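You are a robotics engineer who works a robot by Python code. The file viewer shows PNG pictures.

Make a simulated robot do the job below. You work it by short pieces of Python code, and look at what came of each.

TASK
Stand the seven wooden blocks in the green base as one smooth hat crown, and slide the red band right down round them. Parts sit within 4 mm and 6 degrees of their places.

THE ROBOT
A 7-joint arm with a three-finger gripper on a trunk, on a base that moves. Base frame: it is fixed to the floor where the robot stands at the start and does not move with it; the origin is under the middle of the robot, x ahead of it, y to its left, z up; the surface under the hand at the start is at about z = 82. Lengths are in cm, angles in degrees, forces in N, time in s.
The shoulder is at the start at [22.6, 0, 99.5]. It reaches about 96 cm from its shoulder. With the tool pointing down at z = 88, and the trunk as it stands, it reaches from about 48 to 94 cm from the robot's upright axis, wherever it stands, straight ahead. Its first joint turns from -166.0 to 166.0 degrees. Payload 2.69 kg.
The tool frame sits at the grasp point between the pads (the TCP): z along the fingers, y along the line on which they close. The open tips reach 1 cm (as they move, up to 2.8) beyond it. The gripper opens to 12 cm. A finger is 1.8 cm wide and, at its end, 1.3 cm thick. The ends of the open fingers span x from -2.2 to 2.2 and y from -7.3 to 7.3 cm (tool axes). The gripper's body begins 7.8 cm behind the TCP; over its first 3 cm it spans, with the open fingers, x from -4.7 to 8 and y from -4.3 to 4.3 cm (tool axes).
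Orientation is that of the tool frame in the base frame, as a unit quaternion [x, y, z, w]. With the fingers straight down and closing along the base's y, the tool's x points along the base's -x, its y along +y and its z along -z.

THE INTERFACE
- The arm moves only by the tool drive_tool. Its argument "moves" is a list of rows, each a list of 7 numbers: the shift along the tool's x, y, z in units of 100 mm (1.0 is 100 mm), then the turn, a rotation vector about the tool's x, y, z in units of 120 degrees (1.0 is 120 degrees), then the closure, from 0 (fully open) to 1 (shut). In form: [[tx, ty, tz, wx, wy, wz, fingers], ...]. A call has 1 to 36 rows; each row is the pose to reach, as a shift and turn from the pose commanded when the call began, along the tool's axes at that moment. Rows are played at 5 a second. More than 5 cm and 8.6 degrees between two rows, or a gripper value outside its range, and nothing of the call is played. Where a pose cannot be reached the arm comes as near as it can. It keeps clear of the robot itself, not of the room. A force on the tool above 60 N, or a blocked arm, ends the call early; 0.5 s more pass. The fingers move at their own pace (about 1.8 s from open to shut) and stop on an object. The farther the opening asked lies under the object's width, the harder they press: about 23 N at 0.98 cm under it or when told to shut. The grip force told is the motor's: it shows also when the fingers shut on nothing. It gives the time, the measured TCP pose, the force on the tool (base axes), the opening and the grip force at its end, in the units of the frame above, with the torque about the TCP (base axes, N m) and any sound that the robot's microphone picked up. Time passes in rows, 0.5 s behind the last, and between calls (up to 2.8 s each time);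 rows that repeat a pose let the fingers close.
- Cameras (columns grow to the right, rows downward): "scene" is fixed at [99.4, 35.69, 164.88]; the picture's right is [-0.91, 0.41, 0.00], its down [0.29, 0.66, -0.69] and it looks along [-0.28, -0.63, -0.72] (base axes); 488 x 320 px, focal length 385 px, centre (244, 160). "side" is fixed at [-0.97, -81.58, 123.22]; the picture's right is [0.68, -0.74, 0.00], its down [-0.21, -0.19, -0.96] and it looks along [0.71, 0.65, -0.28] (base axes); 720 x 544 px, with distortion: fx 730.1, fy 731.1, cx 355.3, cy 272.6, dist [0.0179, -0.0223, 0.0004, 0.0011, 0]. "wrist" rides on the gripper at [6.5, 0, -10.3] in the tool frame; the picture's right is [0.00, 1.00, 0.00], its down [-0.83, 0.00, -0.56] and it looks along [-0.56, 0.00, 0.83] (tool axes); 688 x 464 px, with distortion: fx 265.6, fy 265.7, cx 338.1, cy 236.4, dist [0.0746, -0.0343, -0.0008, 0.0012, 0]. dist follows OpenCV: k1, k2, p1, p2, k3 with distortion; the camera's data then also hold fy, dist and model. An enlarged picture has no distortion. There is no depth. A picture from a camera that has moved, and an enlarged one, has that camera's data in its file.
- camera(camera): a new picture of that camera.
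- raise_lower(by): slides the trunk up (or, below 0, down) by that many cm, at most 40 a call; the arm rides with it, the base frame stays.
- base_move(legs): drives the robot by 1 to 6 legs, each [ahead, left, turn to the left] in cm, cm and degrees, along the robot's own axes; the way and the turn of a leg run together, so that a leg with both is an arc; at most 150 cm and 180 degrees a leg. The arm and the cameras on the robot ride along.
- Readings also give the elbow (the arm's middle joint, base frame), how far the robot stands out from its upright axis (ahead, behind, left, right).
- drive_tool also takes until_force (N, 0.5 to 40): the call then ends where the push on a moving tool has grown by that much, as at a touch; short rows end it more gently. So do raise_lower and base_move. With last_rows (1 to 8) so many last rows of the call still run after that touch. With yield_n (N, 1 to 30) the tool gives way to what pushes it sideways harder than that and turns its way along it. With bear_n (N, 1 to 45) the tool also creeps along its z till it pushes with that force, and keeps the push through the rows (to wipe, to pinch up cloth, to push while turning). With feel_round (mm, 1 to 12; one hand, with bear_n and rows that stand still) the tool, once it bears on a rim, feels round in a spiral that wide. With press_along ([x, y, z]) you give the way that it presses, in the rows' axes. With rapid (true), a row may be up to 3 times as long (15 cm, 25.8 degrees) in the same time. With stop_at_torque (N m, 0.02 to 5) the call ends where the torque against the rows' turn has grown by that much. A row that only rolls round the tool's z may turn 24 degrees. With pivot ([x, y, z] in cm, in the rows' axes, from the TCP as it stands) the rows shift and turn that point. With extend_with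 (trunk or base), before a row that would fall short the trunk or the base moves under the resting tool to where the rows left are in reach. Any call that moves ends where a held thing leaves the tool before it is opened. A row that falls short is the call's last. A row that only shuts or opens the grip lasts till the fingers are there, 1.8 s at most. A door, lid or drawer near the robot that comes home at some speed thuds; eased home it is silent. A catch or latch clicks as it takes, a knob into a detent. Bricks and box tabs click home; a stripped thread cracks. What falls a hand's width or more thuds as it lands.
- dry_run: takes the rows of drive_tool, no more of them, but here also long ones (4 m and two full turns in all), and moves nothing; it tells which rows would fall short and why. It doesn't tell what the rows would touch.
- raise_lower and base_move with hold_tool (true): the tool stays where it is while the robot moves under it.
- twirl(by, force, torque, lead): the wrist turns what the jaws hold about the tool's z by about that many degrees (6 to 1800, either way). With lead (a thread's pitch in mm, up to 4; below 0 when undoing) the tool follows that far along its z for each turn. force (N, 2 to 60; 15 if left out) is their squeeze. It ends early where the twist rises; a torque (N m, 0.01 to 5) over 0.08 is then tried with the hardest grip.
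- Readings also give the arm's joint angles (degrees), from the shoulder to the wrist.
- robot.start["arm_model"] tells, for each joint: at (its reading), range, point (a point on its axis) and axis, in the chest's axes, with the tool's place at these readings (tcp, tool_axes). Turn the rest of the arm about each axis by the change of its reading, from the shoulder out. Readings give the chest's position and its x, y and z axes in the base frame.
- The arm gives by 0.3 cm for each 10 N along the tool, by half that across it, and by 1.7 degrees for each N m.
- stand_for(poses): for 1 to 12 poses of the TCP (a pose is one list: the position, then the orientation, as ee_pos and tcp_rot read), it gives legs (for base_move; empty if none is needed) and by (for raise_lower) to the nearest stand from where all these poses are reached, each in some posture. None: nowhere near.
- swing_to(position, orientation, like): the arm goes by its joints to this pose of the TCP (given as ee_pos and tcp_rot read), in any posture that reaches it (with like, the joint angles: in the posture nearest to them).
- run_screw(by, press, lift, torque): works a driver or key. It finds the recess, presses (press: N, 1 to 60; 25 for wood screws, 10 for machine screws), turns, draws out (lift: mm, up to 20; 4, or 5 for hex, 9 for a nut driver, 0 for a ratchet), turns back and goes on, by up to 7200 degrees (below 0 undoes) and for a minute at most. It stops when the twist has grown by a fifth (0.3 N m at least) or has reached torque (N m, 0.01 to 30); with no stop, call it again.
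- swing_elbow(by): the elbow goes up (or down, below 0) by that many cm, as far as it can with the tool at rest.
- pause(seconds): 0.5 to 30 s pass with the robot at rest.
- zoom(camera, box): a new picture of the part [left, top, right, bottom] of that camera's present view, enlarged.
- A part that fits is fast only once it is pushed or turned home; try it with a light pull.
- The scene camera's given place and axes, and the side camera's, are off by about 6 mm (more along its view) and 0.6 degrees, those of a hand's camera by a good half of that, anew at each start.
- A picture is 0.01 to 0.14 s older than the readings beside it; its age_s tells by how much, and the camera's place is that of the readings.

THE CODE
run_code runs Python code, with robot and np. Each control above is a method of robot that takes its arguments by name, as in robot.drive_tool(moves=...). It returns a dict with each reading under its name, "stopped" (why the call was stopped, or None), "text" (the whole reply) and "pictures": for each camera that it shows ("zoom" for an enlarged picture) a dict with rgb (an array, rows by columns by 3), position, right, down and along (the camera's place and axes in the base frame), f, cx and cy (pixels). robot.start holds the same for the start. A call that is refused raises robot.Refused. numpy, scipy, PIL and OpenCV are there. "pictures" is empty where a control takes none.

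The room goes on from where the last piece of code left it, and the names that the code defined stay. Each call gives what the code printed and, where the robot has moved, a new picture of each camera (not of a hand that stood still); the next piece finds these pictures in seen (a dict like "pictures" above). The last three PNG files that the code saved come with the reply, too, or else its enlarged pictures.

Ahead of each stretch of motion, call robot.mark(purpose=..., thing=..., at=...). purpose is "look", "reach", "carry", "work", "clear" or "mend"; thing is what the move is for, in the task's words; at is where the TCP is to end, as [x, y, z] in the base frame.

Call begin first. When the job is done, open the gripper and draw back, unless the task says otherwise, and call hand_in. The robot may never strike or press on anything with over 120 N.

Request:
begin()

```text
The code runs in /workdir/runs/start0.
time: 0.0
ee_pos: [47.85, -14.59, 107.57]
tcp_rot: [-0.001, 1.0, 0.0, 0.0]
ft_force: [1.0, 0.4, -0.5]
wrist_torque: [-0.01, 0.0, 0.01]
gripper_width: 11.99
gripper_force: 0.1
joint angles: [-37.1, 111.4, 46.7, 118.4, 47.3, 112.8, 81.2]
elbow: [50.18, 17.63, 114.78]
trunk travel left (down, up): [-57.2, 4.1]
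robot x, y, heading: [0.46, 0.24, -0.0]
stands out: [57.2, 30.6, 30.6, 30.6]
chest position: [12.59, -0.06, 99.52]
chest axes: [[1.0, 0.0, 0.0], [0.0, 1.0, 0.0], [0.0, 0.0, 1.0]]
at 0 s; pictures: scene, wrist, side
```

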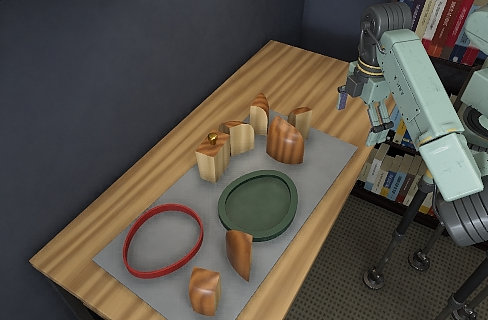

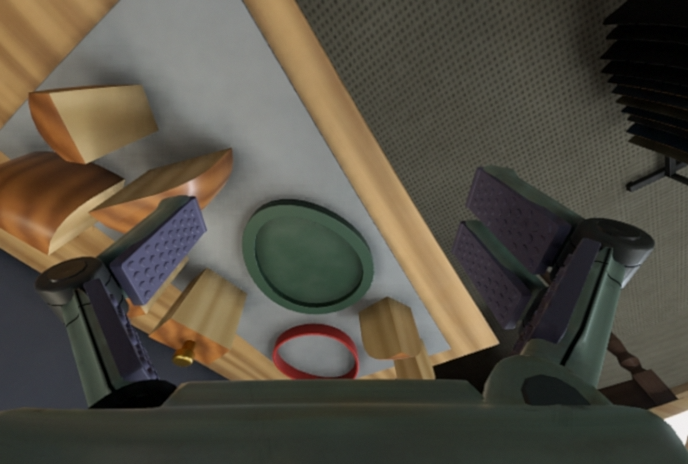

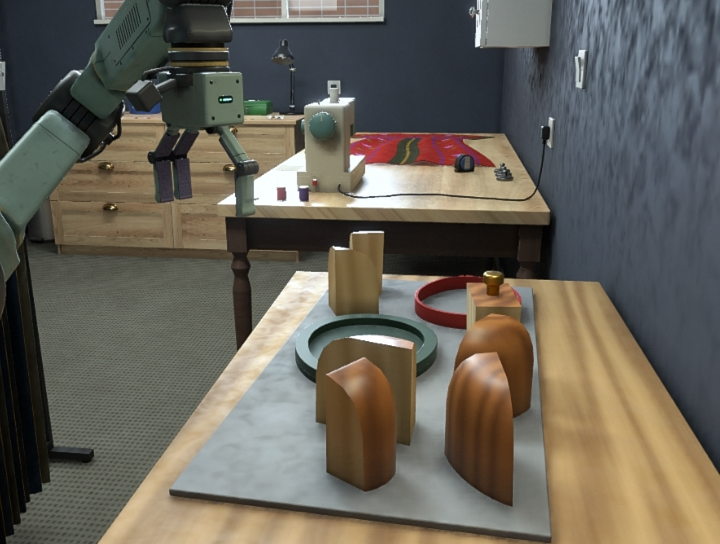

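```python
from PIL import Image
print(robot.start.keys())
print(robot.start['arm_model'])
for k,p in robot.start['pictures'].items():
    print(k,{a:b for a,b in p.items() if a!='rgb'})
z1=robot.zoom(camera='scene',box=[180,80,330,190])
z2=robot.zoom(camera='scene',box=[110,160,310,320])
z3=robot.zoom(camera='side',box=[280,215,560,520])
print(z1['text'])
print({a:b for a,b in z1['pictures']['zoom'].items() if a!='rgb'}, z1['pictures']['zoom']['rgb'].shape)
```

```text
dict_keys(['stopped', 'text', 'time', 'ee_pos', 'tcp_rot', 'ft_force', 'wrist_torque', 'gripper_width', 'gripper_force', 'joint angles', 'elbow', 'trunk travel left (down, up)', 'robot x, y, heading', 'stands out', 'chest position', 'chest axes', 'pictures', 'arm_model'])
{'at': [-37.13, 111.39, 46.7, 118.41, 47.33, 112.83, 81.16], 'range': [[-164.0, 164.0], [-66.0, 124.0], [-147.0, 147.0], [2.0, 147.0], [-164.0, 164.0], [-115.0, 115.0], [-172.0, 172.0]], 'point': [[10.0, 0.0, 10.0], [10.0, 0.0, 0.0], [18.02, 6.07, 3.94], [37.57, 17.66, 15.38], [38.64, 7.68, 22.06], [35.16, -14.61, 31.56], [35.16, -14.61, 24.56]], 'axis': [[0.0, 0.0, -1.0], [0.6037, -0.7972, 0.0], [0.7423, 0.5621, 0.3647], [0.6257, -0.3865, -0.6776], [-0.1422, -0.9106, 0.3881], [0.988, -0.1543, 0.0001], [0.0, -0.0002, -1.0]], 'slides': [False, False, False, False, False, False, False], 'tcp': [35.16, -14.61, 8.02], 'tool_axes': [[-1.0, 0.0006, 0.0], [0.0006, 1.0, -0.0002], [0.0, -0.0002, -1.0]]}
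scene {'position': array([ 99.4 ,  35.69, 164.88]), 'right': array([-0.9132,  0.4076,  0.    ]), 'down': array([ 0.2941,  0.6589, -0.6924]), 'along': array([-0.2822, -0.6323, -0.7215]), 'f': 384.8, 'cx': 244.0, 'cy': 160.0, 'age_s': 0.071}
wrist {'position': array([ 41.27, -14.4 , 117.55]), 'right': array([-0.0055,  1.    ,  0.0015]), 'down': array([0.8311, 0.0038, 0.5561]), 'along': array([ 0.556 ,  0.0043, -0.8311]), 'f': 265.6, 'cx': 338.1, 'cy': 236.4, 'fy': 265.7, 'dist': array([ 0.0746, -0.0343, -0.0008,  0.0012,  0.    ]), 'model': 'radial', 'age_s': 0.031}
side {'position': array([ -0.97, -81.58, 123.22]), 'right': array([ 0.6755, -0.7374,  0.    ]), 'down': array([-0.207 , -0.1897, -0.9598]), 'along': array([ 0.7077,  0.6483, -0.2808]), 'f': 730.1, 'cx': 355.3, 'cy': 272.6, 'fy': 731.1, 'dist': array([ 0.0179, -0.0223,  0.0004,  0.0011,  0.    ]), 'model': 'radial', 'age_s': 0.113}
2.91 times; it has an f, cx and cy of its own
{'position': array([ 99.4 ,  35.69, 164.88]), 'right': array([-0.9132,  0.4076,  0.    ]), 'down': array([ 0.2941,  0.6589, -0.6924]), 'along': array([-0.2822, -0.6323, -0.7215]), 'f': 1119.5, 'cx': 212.0, 'cy': 232.7, 'age_s': 0.071} (320, 488, 3)
at 0 s; pictures: 002_zoom.png, 003_zoom.png, 004_zoom.png
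```

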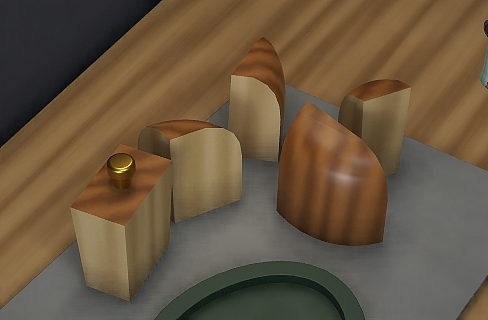

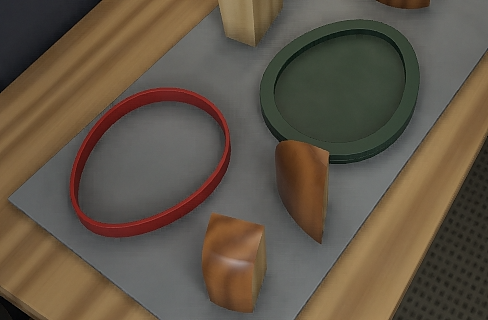

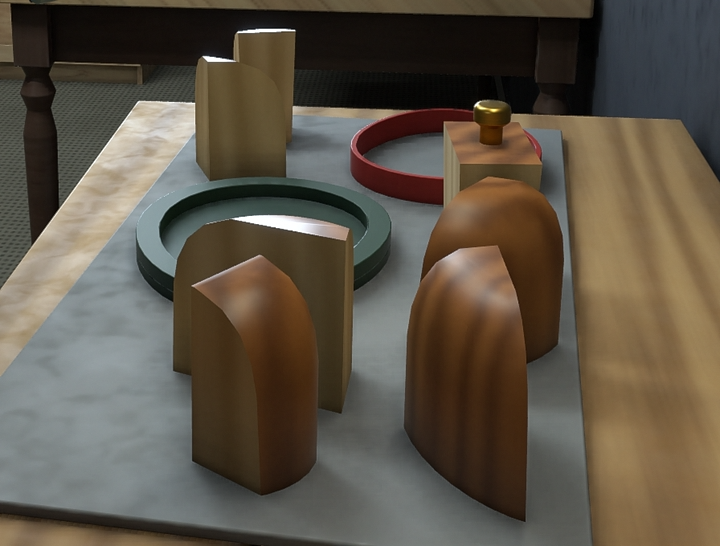

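```python
import cv2, os
def zoom(cam,box):
    r=robot.zoom(camera=cam,box=box); return r['pictures']['zoom']
def mosaic(cam,box,k=6):
    # full-res stitched undistorted picture
    W,H={'scene':(488,320),'side':(720,544),'wrist':(688,464)}[cam]
    tw,th=W/k,H/k
    xs=np.arange(box[0],box[2]-1e-6,tw*0.92); ys=np.arange(box[1],box[3]-1e-6,th*0.92)
    tiles=[]
    for y in ys:
        for x in xs:
            x0=min(x,W-tw); y0=min(y,H-th)
            tiles.append(zoom(cam,[int(x0),int(y0),int(x0)+int(np.ceil(tw)),int(y0)+int(np.ceil(th))]))
    return tiles
t=mosaic('scene',[110,85,330,320])
print(len(t))
for a in t[:5]: print(a['f'],a['cx'],a['cy'],a['rgb'].shape)
def stitch(tiles,f=None):
    if f is None: f=np.median([a['f'] for a in tiles])
    ext=[]
    for a in tiles:
        h,w=a['rgb'].shape[:2]; s=f/a['f']
        ext.append([(-a['cx'])*s,(-a['cy'])*s,(w-a['cx'])*s,(h-a['cy'])*s])
    ext=np.array(ext); x0,y0=np.floor(ext[:,:2].min(0)); x1,y1=np.ceil(ext[:,2:].max(0))
    W,H=int(x1-x0),int(y1-y0)
    acc=np.zeros((H,W,3)); wt=np.zeros((H,W))
    for a in tiles:
        s=f/a['f']; M=np.array([[s,0,-a['cx']*s-x0],[0,s,-a['cy']*s-y0]])
        m=cv2.warpAffine(np.ones(a['rgb'].shape[:2],np.float32),M,(W,H))
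        im=cv2.warpAffine(a['rgb'].astype(np.float32),M,(W,H))
        ok=m>0.999
        acc[ok]+=im[ok]; wt[ok]+=1
    out=(acc/np.maximum(wt,1)[...,None]).astype(np.uint8)
    d={k:tiles[0][k] for k in ['position','right','down','along']}
    d.update(rgb=out,f=f,cx=-x0,cy=-y0)
    return d
S0=stitch(t); print(S0['rgb'].shape,S0['f'],S0['cx'],S0['cy'])
Image.fromarray(S0['rgb']).save('S0.png')
t=mosaic('side',[280,220,560,520]); D0=stitch(t); print(D0['rgb'].shape,D0['f'],D0['cx'],D0['cy'])
Image.fromarray(D0['rgb']).save('D0.png')
```

```text
15
2280.4 795.1 444.4 (320, 488, 3)
2280.4 356.6 444.4 (320, 488, 3)
2280.4 -87.9 444.4 (320, 488, 3)
2280.4 795.1 154.1 (320, 488, 3)
2280.4 356.6 154.1 (320, 488, 3)
(1394, 1372, 3) 2280.4 796.0 445.0
(1943, 2040, 3) 4387.5 453.0 317.0
at 0 s; pictures: S0.png
```

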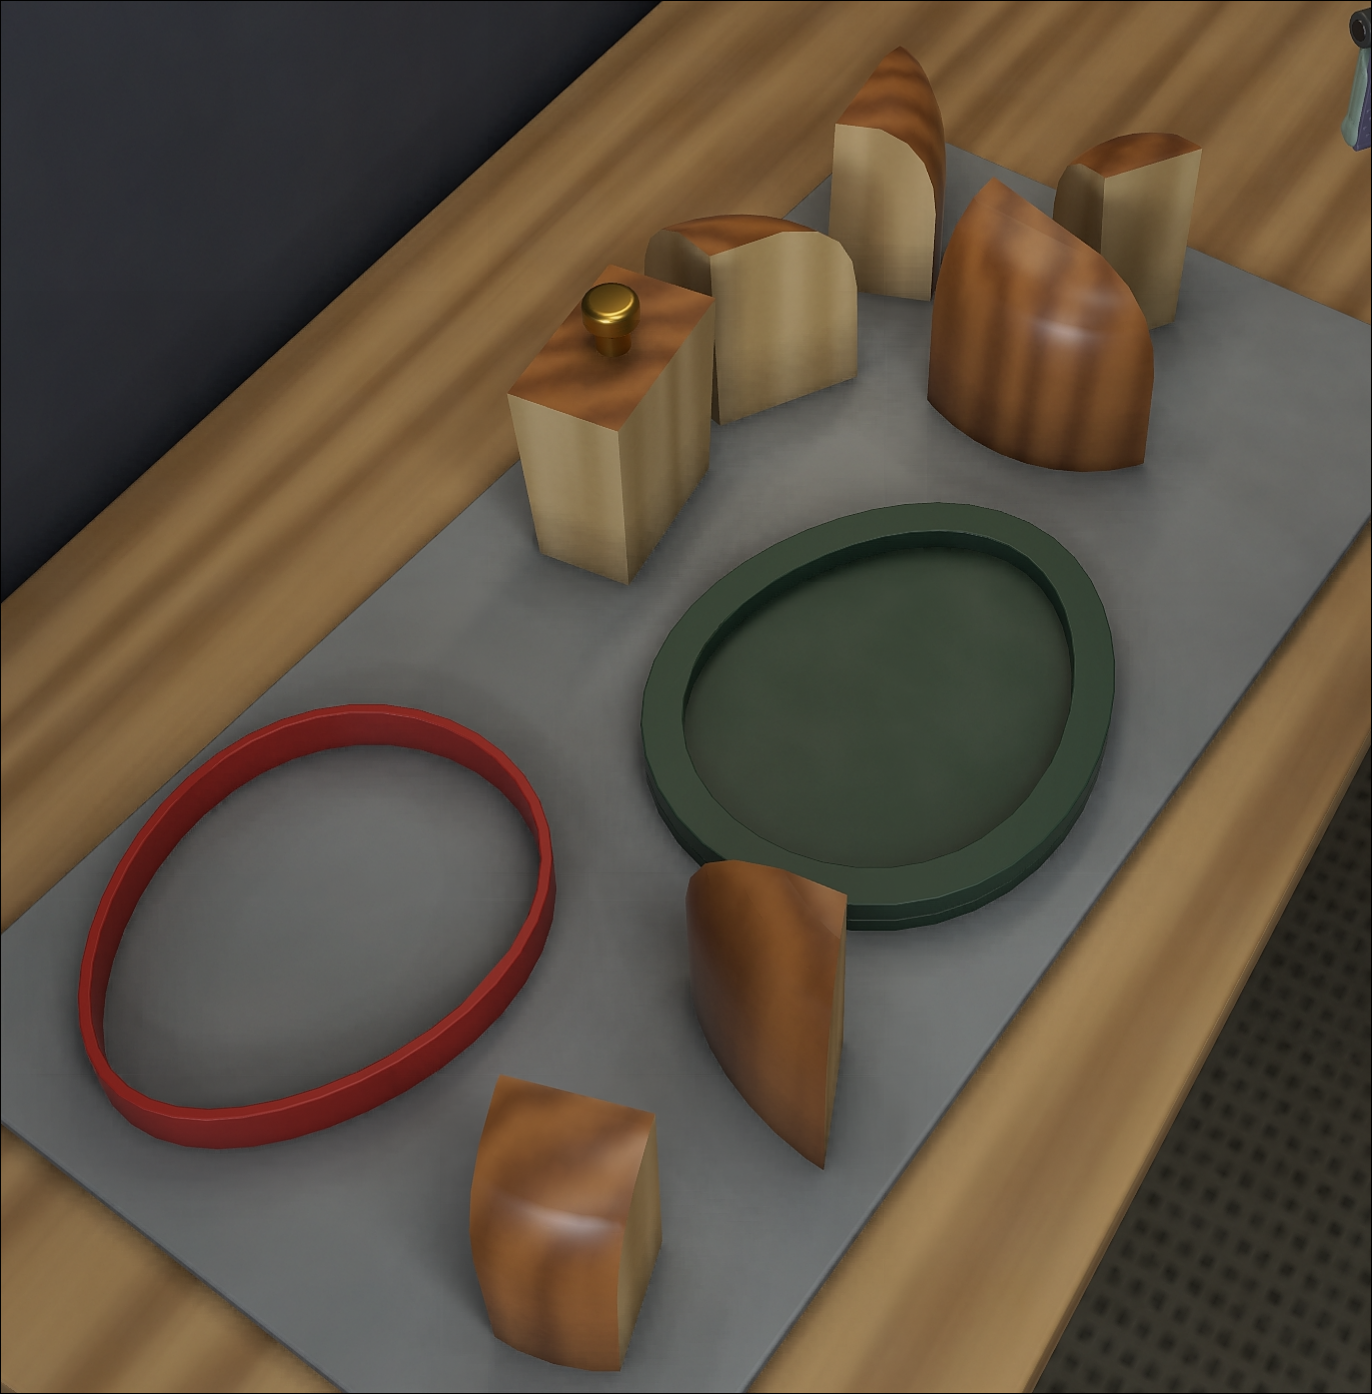

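View /workdir/runs/start0/D0.png

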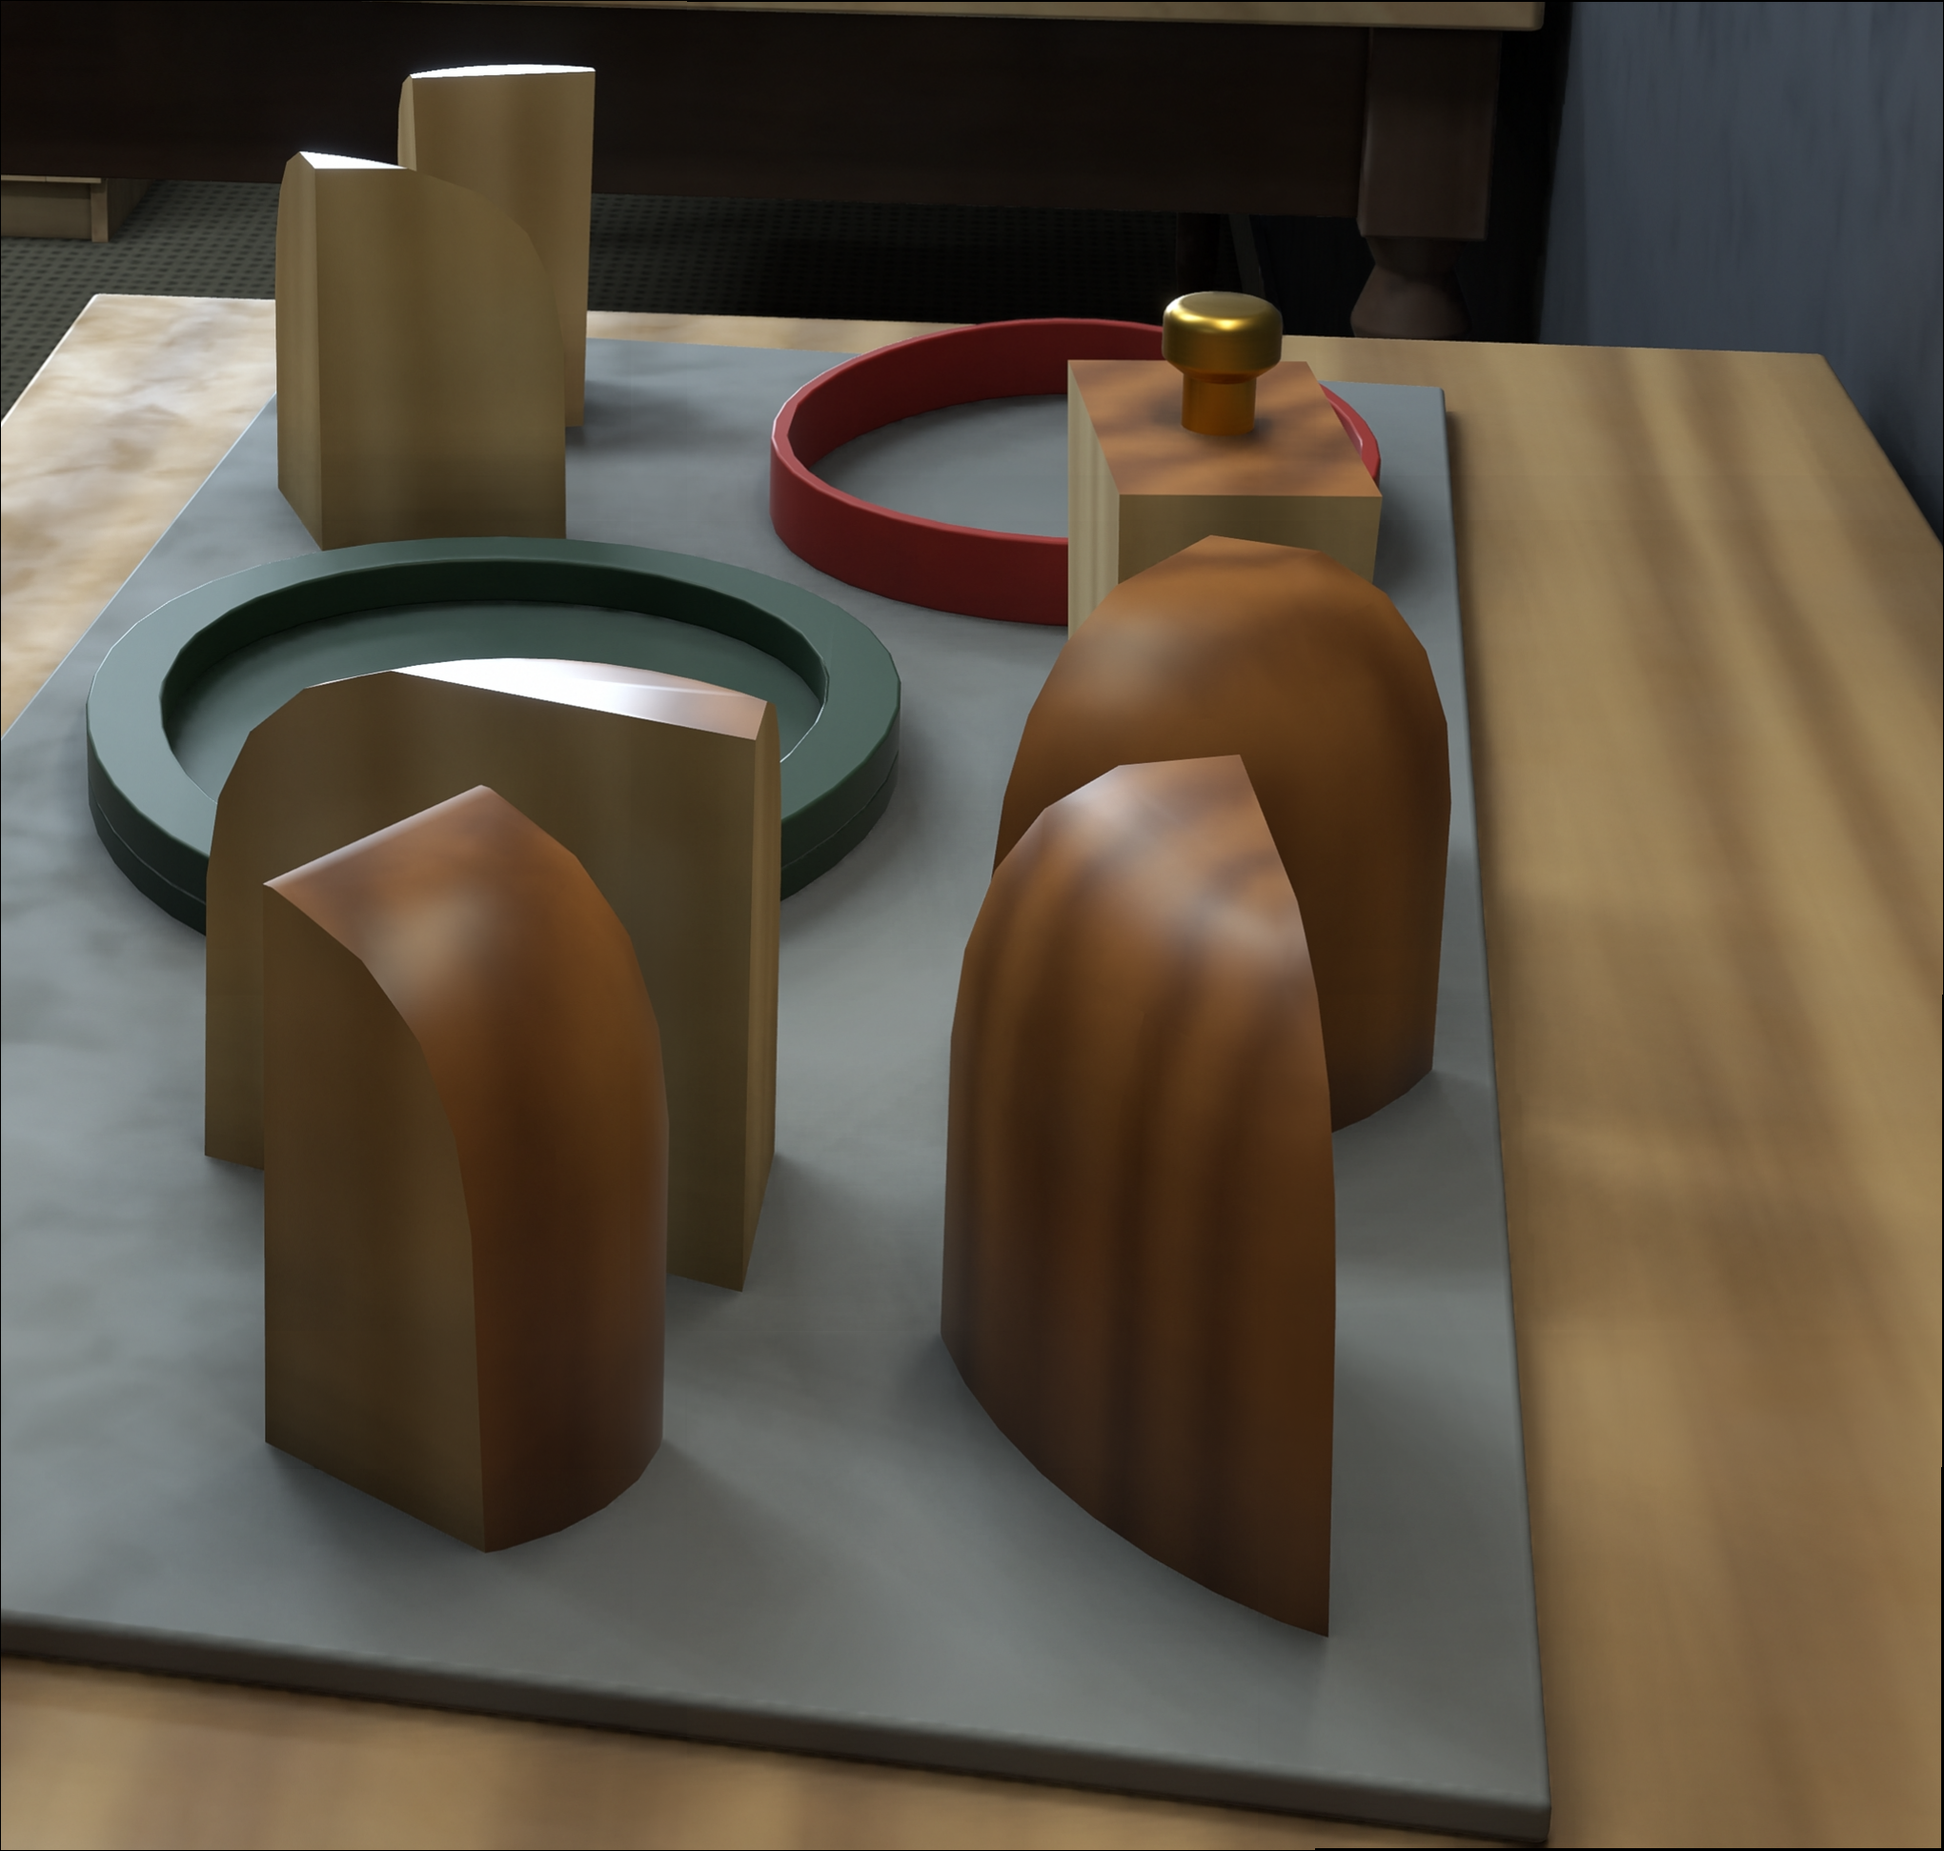

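```python
t=mosaic('wrist',[0,50,460,390],k=4); W0=stitch(t); print(W0['rgb'].shape,W0['f'],W0['cx'],W0['cy'],len(t))
Image.fromarray(W0['rgb']).save('W0.png')
```

```text
(1701, 2020, 3) 1067.5 1421.0 747.0 12
at 0 s; pictures: none, as the robot has not moved
```

View /workdir/runs/start0/W0.png

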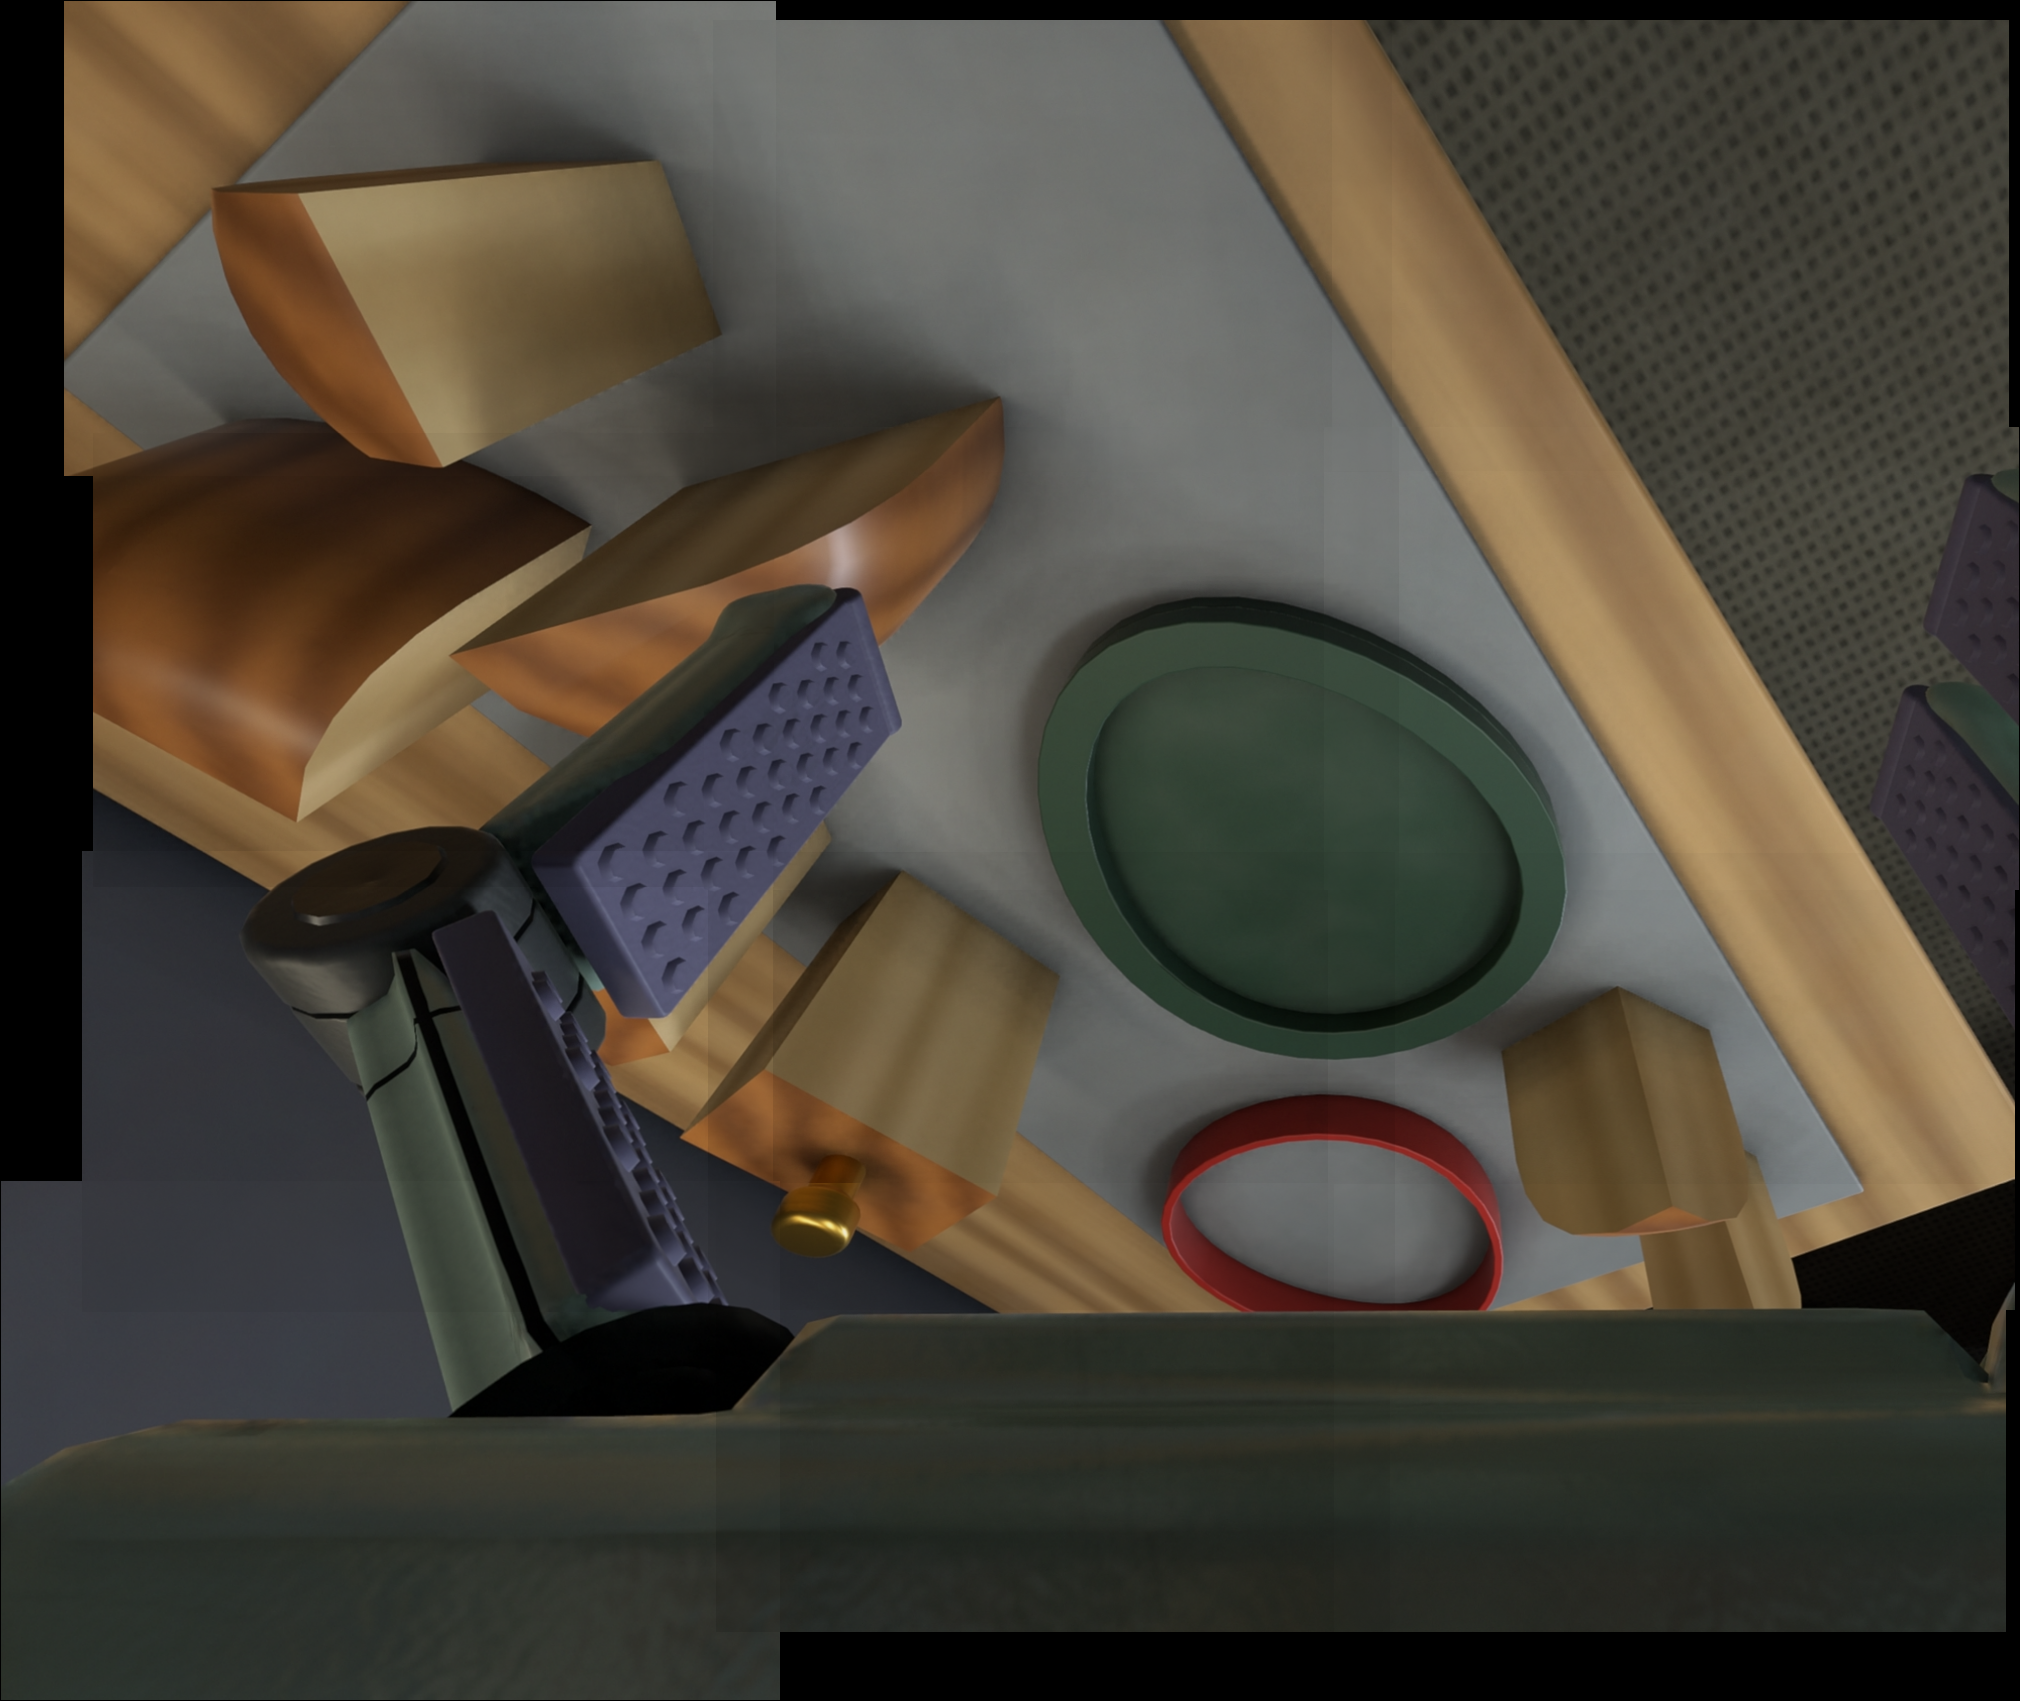

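```python
from scipy.spatial.transform import Rotation as Rot
from scipy.optimize import least_squares
np.set_printoptions(precision=2,suppress=True,linewidth=160)
def camR(p):
    R=np.array([p['right'],p['down'],p['along']]).T
    u,s,vt=np.linalg.svd(R); return u@vt
def corr(p,d):
    R=camR(p); return R@Rot.from_rotvec(np.radians(d[3:6])).as_matrix(), np.array(p['position'])+R@d[:3]
def proj(p,d,X):
    R,c=corr(p,d); Y=(np.atleast_2d(X)-c)@R
    return np.c_[p['cx']+p['f']*Y[:,0]/Y[:,2],p['cy']+p['f']*Y[:,1]/Y[:,2]]
def back(p,d,uv,z):
    R,c=corr(p,d); uv=np.atleast_2d(uv).astype(float)
    r=np.c_[(uv[:,0]-p['cx'])/p['f'],(uv[:,1]-p['cy'])/p['f'],np.ones(len(uv))]@R.T
    return c+r*((z-c[2])/r[:,2])[:,None]
S0['cam']='scene';D0['cam']='side';W0['cam']='wrist'
V={'S0':S0,'D0':D0,'W0':W0}
k=2040/1970
raw={
'K1':((508,394),(1325,367),(912,1250)),'K2':((618,431),(1083,365),(997,1195)),'K3':((713,297),(1135,501),(765,1070)),'K4':((610,264),(1400,503),(680,1137)),
'K1b':((540,551),None,None),'K2b':((627,585),None,(1059,976)),'K3b':((709,468),None,(901,871)),
'A1':((1105,178),(490,796),(443,467)),'A2':((1201,148),(267,895),(298,193)),'A2b':((1175,322),(269,1461),(660,160)),'A1b':(None,None,(722,334)),'A3b':(None,(493,1574),None),'A4b':(None,(671,1462),None),
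'B0':((994,177),(766,749),(449,656)),'B0b':(None,(752,1309),(685,487)),'B1b':((1144,463),(208,1170),(1001,396)),'B2b':((928,399),(785,1167),None),
'C0':((836,124),(1256,765),(297,822)),'C2b':((930,300),(953,1352),(591,524)),'C1b':(None,(1346,1659),None),
'D0':((712,256),(1228,542),(670,1051)),'D0b':((720,425),None,(831,838)),'D1b':((857,376),None,None),'D2b':(None,(1451,1084),None),
'E0':((847,895),(319,170),(1673,1207)),'E0b':(None,None,(1618,986)),'E1b':(None,None,(1502,1050)),'E2b':((824,1169),(282,494),(1709,1029)),
'F1':((500,1075),(603,69),None),'F2':((655,1113),(416,77),None),'F2b':((661,1245),None,None),'F1b':(None,(591,432),None),'F3b':((620,1370),None,None),'F4b':((495,1337),None,None),
}
OBS=[]
for n,(s,d,w) in raw.items():
    if s: OBS.append((n,'S0',np.array(s,float)))
    if d: OBS.append((n,'D0',np.array(d,float)*k))
    if w: OBS.append((n,'W0',np.array(w,float)))
CAMS=['scene','side','wrist']
def BA(OBS,verbose=True):
    names=sorted({o[0] for o in OBS})
    X0=[]
    for n in names:
        o=[o for o in OBS if o[0]==n][0]
        X0.append(back(V[o[1]],np.zeros(6),o[2],82.5 if n.endswith('b') else 92)[0])
    x0=np.r_[np.zeros(18),82.5,np.ravel(X0)]
    def f(x,full=False):
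        d={c:x[6*i:6*i+6] for i,c in enumerate(CAMS)}; P=dict(zip(names,x[19:].reshape(-1,3)))
        r=[]
        for n,v,uv in OBS: r+=list((proj(V[v],d[V[v]['cam']],P[n])[0]-uv)/1.5)
        for n in names:
            if n.endswith('b'): r.append((P[n][2]-x[18])/0.01)
        for c,s in zip(CAMS,[1,1,.55]): r+=list(d[c]/(s*np.array([.4,.4,.7,.4,.4,.4])))
        return (d,P) if full else np.array(r)
    s=least_squares(f,x0); d,P=f(s.x,True)
    if verbose:
        print('zmat',s.x[18],'cost',s.cost); print(d)
        for i,(n,v,uv) in enumerate(OBS):
            e=s.fun[2*i:2*i+2]*1.5
            if np.hypot(*e)>2.5: print('res',n,v,e)
        for n in names: print(n,P[n])
    return d,P,s.x[18]
DC,P,zm=BA(OBS)
```

```text
zmat 82.79487331199311 cost 11.299592316516359
{'scene': array([ 0.59,  0.26,  0.04,  0.13,  0.16, -0.01]), 'side': array([ 0.09,  0.12, -0.46, -0.39,  0.04,  0.13]), 'wrist': array([-0.07,  0.18,  0.07, -0.13,  0.09,  0.31])}
res K3 S0 [2.28 1.26]
A1 [ 49.75 -36.51  93.82]
A1b [ 49.36 -35.96  82.79]
A2 [ 44.2  -36.54  93.83]
A2b [ 44.59 -35.99  82.8 ]
A3b [ 44.66 -41.15  82.79]
A4b [ 49.27 -41.19  82.79]
B0 [ 54.62 -38.8   93.84]
B0b [ 54.29 -39.    82.79]
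B1b [ 51.25 -27.72  82.8 ]
B2b [ 59.02 -36.09  82.8 ]
C0 [ 59.89 -45.68  93.83]
C1b [ 52.1  -52.89  82.79]
C2b [ 55.56 -42.67  82.79]
D0 [ 69.45 -39.04  93.84]
D0b [ 69.37 -38.7   82.79]
D1b [ 61.59 -39.07  82.79]
D2b [ 71.04 -44.06  82.79]
E0 [78.43 -4.73 93.82]
E0b [78.21 -5.07 82.79]
E1b [ 82.6  -10.25  82.79]
E2b [81.21 -0.4  82.79]
F1 [92.26 -3.06 93.88]
F1b [91.55 -3.34 82.79]
F2 [87.93  0.43 93.86]
F2b [88.01 -0.13 82.79]
F3b [91.08  3.59 82.79]
F4b [94.78  0.63 82.79]
K1 [ 81.19 -34.22  93.8 ]
K1b [ 80.5  -34.42  82.79]
K2 [ 77.54 -30.05  93.83]
K2b [ 77.47 -30.76  82.79]
K3 [ 70.4  -36.22  93.84]
K3b [ 71.08 -36.23  82.8 ]
K4 [ 73.95 -40.4   93.85]
at 0 s; pictures: none, as the robot has not moved
```

```python
from scipy.ndimage import map_coordinates, gaussian_filter
def ortho(p,d,z,x0,x1,y0,y1,s=40):
    xs=np.arange(x0,x1,1/s); ys=np.arange(y1,y0,-1/s)
    X,Y=np.meshgrid(xs,ys); uv=proj(p,d,np.c_[X.ravel(),Y.ravel(),np.full(X.size,z)]).astype(np.float32)
    return cv2.remap(p['rgb'],uv[:,0].reshape(X.shape),uv[:,1].reshape(X.shape),cv2.INTER_LINEAR)
def gam(im,g=0.6): return (255*(im/255.)**g).astype(np.uint8)
ims=[gam(ortho(V[v],DC[V[v]['cam']],85.0,53,81,-32,-4,s=24)) for v in ['S0','W0','D0']]
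Image.fromarray(np.hstack(ims)).save('o.png')
Image.fromarray(gam(S0['rgb'][480:950,620:1140])).resize((1560,1410),Image.BICUBIC).save('o2.png')
```

```text
at 0 s; pictures: o2.png
```

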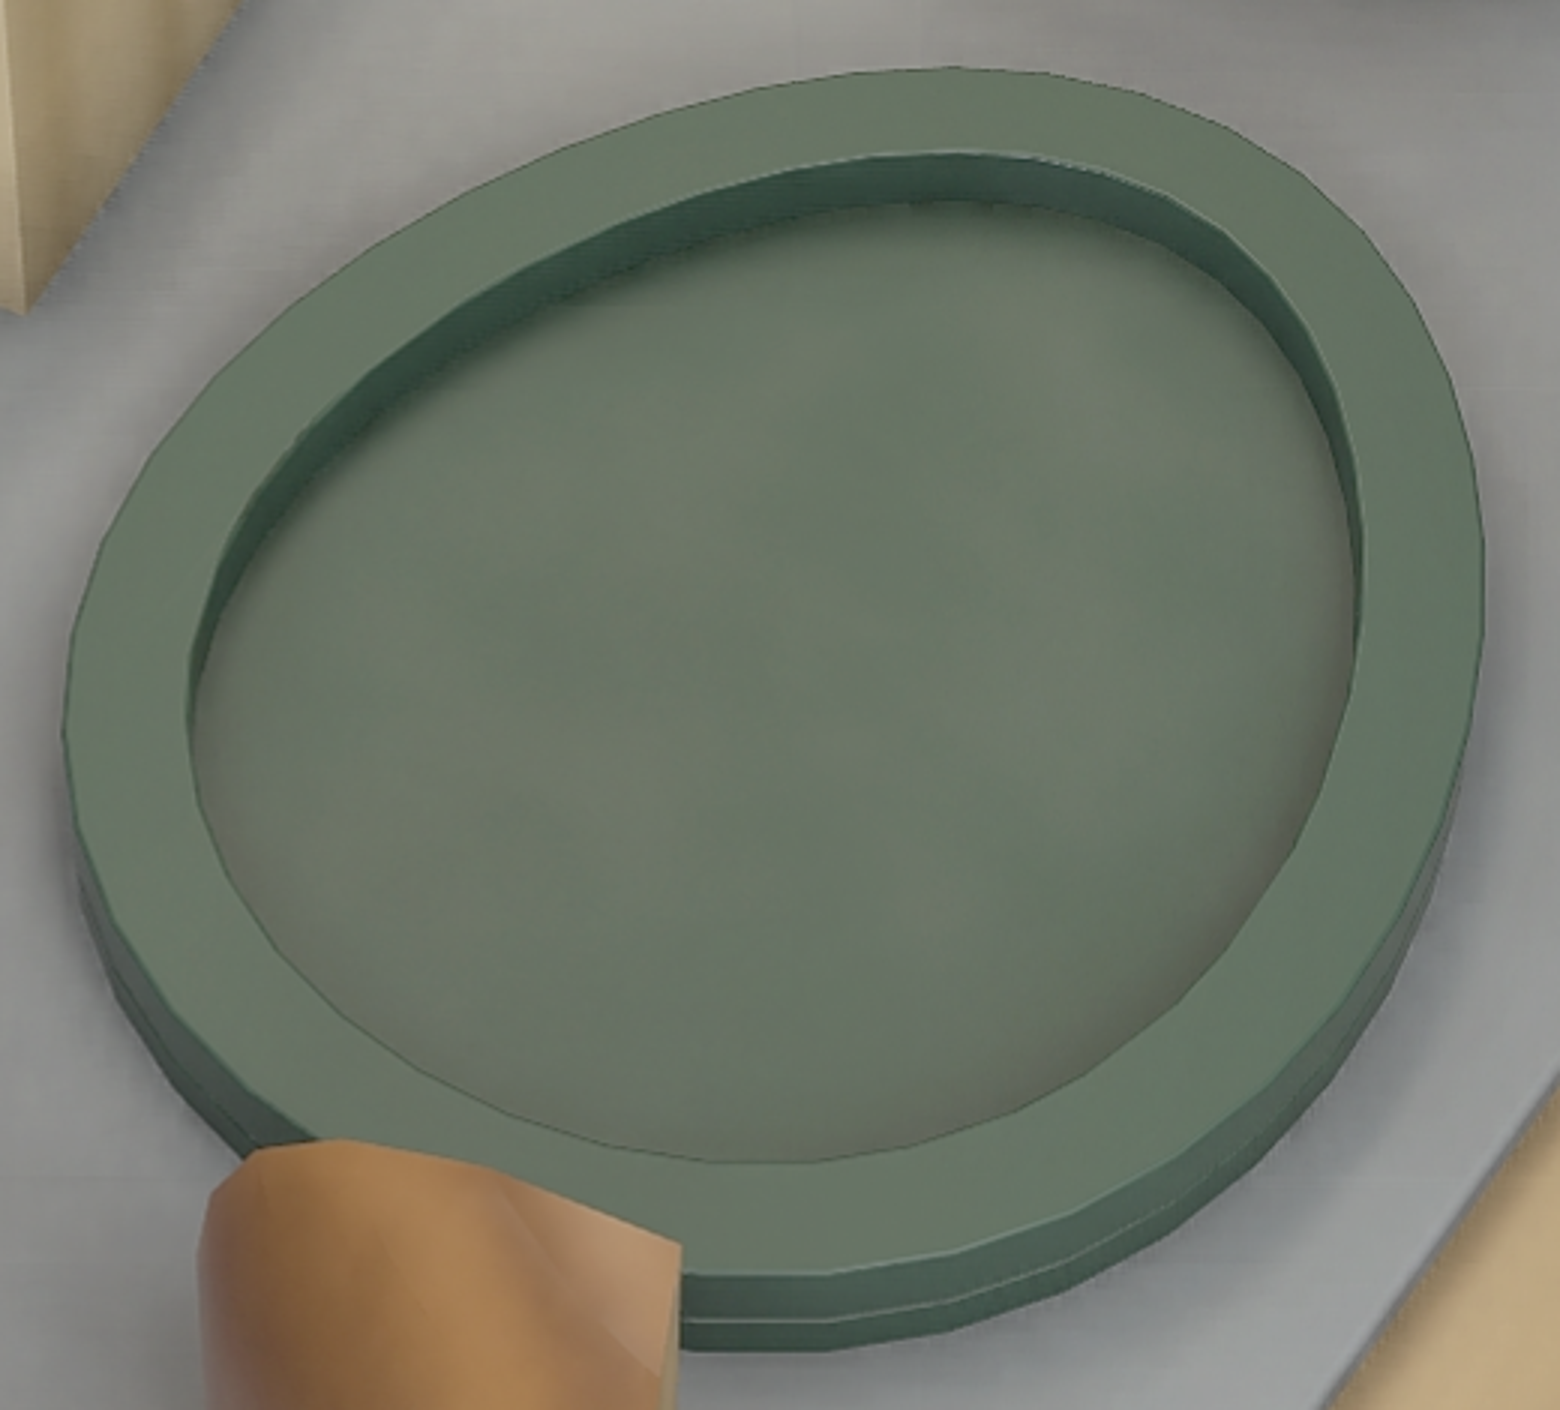

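View /workdir/runs/start0/o.png

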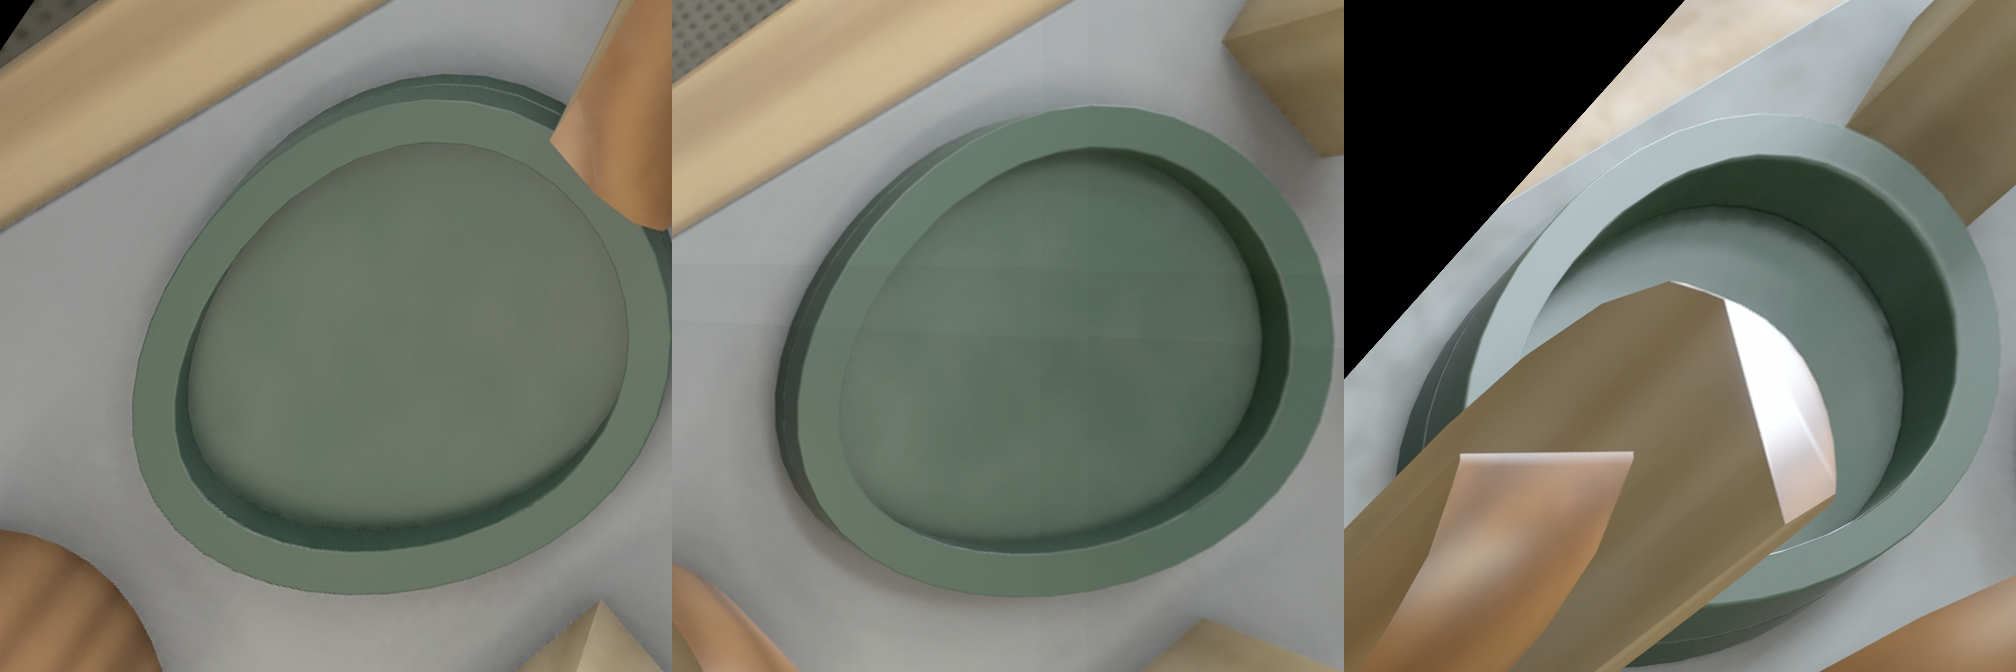

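```python
def R2(a): a=np.radians(a); return np.array([[np.cos(a),-np.sin(a)],[np.sin(a),np.cos(a)]])
def egg(a,b,e,t,off=0):
    f=lambda t: np.c_[a*np.cos(t), b*np.sin(t)*(1+e*np.cos(t))]
    p=f(t); d=f(t+1e-4)-f(t-1e-4); n=np.c_[d[:,1],-d[:,0]]; n/=np.linalg.norm(n,axis=1)[:,None]
    return p+off*n
def place(p,pose,z): return np.c_[p@R2(pose[2]).T+np.array(pose[:2]),np.full(len(p),z)]
def prep(p):
    if 'g' not in p: p['g']=gaussian_filter((p['rgb']/255.)**0.6,(0.8,0.8,0)).astype(np.float32)
    return p['g']
def snap(p,uv,n,r=6,minmag=0.008):
    g=prep(p); s=np.arange(-r,r+.01,0.25); tt=np.c_[-n[:,1],n[:,0]]
    prof=0
    for o in (-2,-1,0,1,2):
        pts=uv[:,None,:]+s[None,:,None]*n[:,None,:]+o*tt[:,None,:]
        prof=prof+np.stack([map_coordinates(g[...,c],[pts[...,1],pts[...,0]],order=1) for c in range(3)],-1)/5
    gr=np.linalg.norm(np.gradient(prof,0.25,axis=1),axis=-1); gr=gaussian_filter(gr,(0,1.5))
    i=gr.argmax(1); ok=(i>1)&(i<len(s)-2)&(gr.max(1)>minmag)
    return uv+s[i][:,None]*n, ok
def nrm(uv):
    d=np.roll(uv,-1,0)-np.roll(uv,1,0); n=np.c_[d[:,1],-d[:,0]]; return n/np.linalg.norm(n,axis=1)[:,None]
T=np.linspace(0,2*np.pi,240,endpoint=False)
def dc(v): return DC[V[v]['cam']]
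def fitcurves(model,x0,views,rs=(10,6,4,3)):
    x=np.array(x0,float)
    for r in rs:
        data=[]
        for v in views:
            for j,C in enumerate(model(x)):
                uv=proj(V[v],dc(v),C); n=nrm(uv); q,ok=snap(V[v],uv,n,r); data.append((v,j,q,n,ok))
        def f(x):
            Cs=model(x)
            return np.concatenate([(((proj(V[v],dc(v),Cs[j])-q)*n).sum(1))[ok] for v,j,q,n,ok in data])
        s=least_squares(f,x,loss='cauchy',f_scale=1.0); x=s.x
    print('med res',np.median(abs(s.fun)),x)
    return x
def draw(v,curves,box=None,sc=2,closed=True,col=(255,255,0),g=0.6):
    p=V[v]; uvs=[proj(p,dc(v),C) for C in curves]
    if box is None:
        a=np.vstack(uvs); box=[*np.maximum(a.min(0)-30,0).astype(int),*(a.max(0)+30).astype(int)]
    im=gam(p['rgb'][box[1]:box[3],box[0]:box[2]],g); im=cv2.resize(im,None,fx=sc,fy=sc,interpolation=cv2.INTER_CUBIC)
    for uv in uvs:
        q=((uv-box[:2]+0.5)*sc-0.5)*16
        cv2.polylines(im,[q.astype(np.int32)],closed,col,1,cv2.LINE_AA,4)
    return im
def hcat(ims,name='o.png',maxw=1560):
    h=max(i.shape[0] for i in ims); o=np.hstack([np.pad(i,((0,h-i.shape[0]),(0,0),(0,0))) for i in ims])
    if max(o.shape)>maxw: s=maxw/max(o.shape); o=cv2.resize(o,None,fx=s,fy=s,interpolation=cv2.INTER_AREA)
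    Image.fromarray(o).save(name)
def eggfit_pts(pts,x0):
    Tt=np.linspace(0,2*np.pi,2000)
    def f(x):
        C=place(egg(*x[3:6],Tt),x[:3],0)[:,:2]; n=nrm(C)
        i=np.linalg.norm(pts[:,None]-C[None],axis=2).argmin(1); return ((pts-C[i])*n[i]).sum(1)
    s=least_squares(f,x0); print(s.x,abs(s.fun).max()); return s.x
pin=np.array([(950,150),(1170,195),(1310,335),(1362,540),(1320,790),(1180,1003),(1015,1111),(815,1162),(600,1142),(415,1070),(275,948),(198,805),(190,660),(255,490),(440,320),(700,192)])/3+[620,480]
xb=eggfit_pts(back(S0,DC['scene'],pin,85.2)[:,:2],[70,-18,35,10,8,.1])
mb=lambda x:[place(egg(*x[3:6],T),x[:3],x[6]),place(egg(*x[3:6],T,x[7]),x[:3],x[6])]
np.set_printoptions(precision=3)
xb=fitcurves(mb,np.r_[xb,85.2,1.8],['S0','W0','D0'])
pr=np.array([(370,704),(470,730),(540,805),(552,865),(520,950),(430,1040),(330,1095),(210,1120),(130,1103),(80,1010),(95,910),(160,800),(260,730)])
xr=eggfit_pts(back(S0,DC['scene'],pr,85.2)[:,:2],[97,-20,190,10,8,.1])
mr=lambda x:[place(egg(*x[3:6],T),x[:3],x[6]),place(egg(*x[3:6],T,x[7]),x[:3],x[6])]
xr=fitcurves(mr,np.r_[xr,85.2,-.6],['S0','W0','D0'],rs=(4,4,3,3))
hcat([draw(v,mb(xb),sc=1) for v in V],'o.png'); hcat([draw(v,mr(xr),sc=1) for v in V],'o2.png')
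```

```text
[ 69.52 -18.79  30.69   9.9    7.99   0.16] 0.04611048711075741
med res 0.5579247198775588 [ 69.378 -19.106  30.462   9.923   8.018   0.146  84.736   1.785]
[ 95.979 -18.266 211.15   10.366   8.503   0.136] 0.11701014409800581
med res 0.4847359413261151 [ 95.966 -18.29  210.533  10.408   8.482   0.143  85.16   -0.466]
at 0 s; pictures: o.png, o2.png
```

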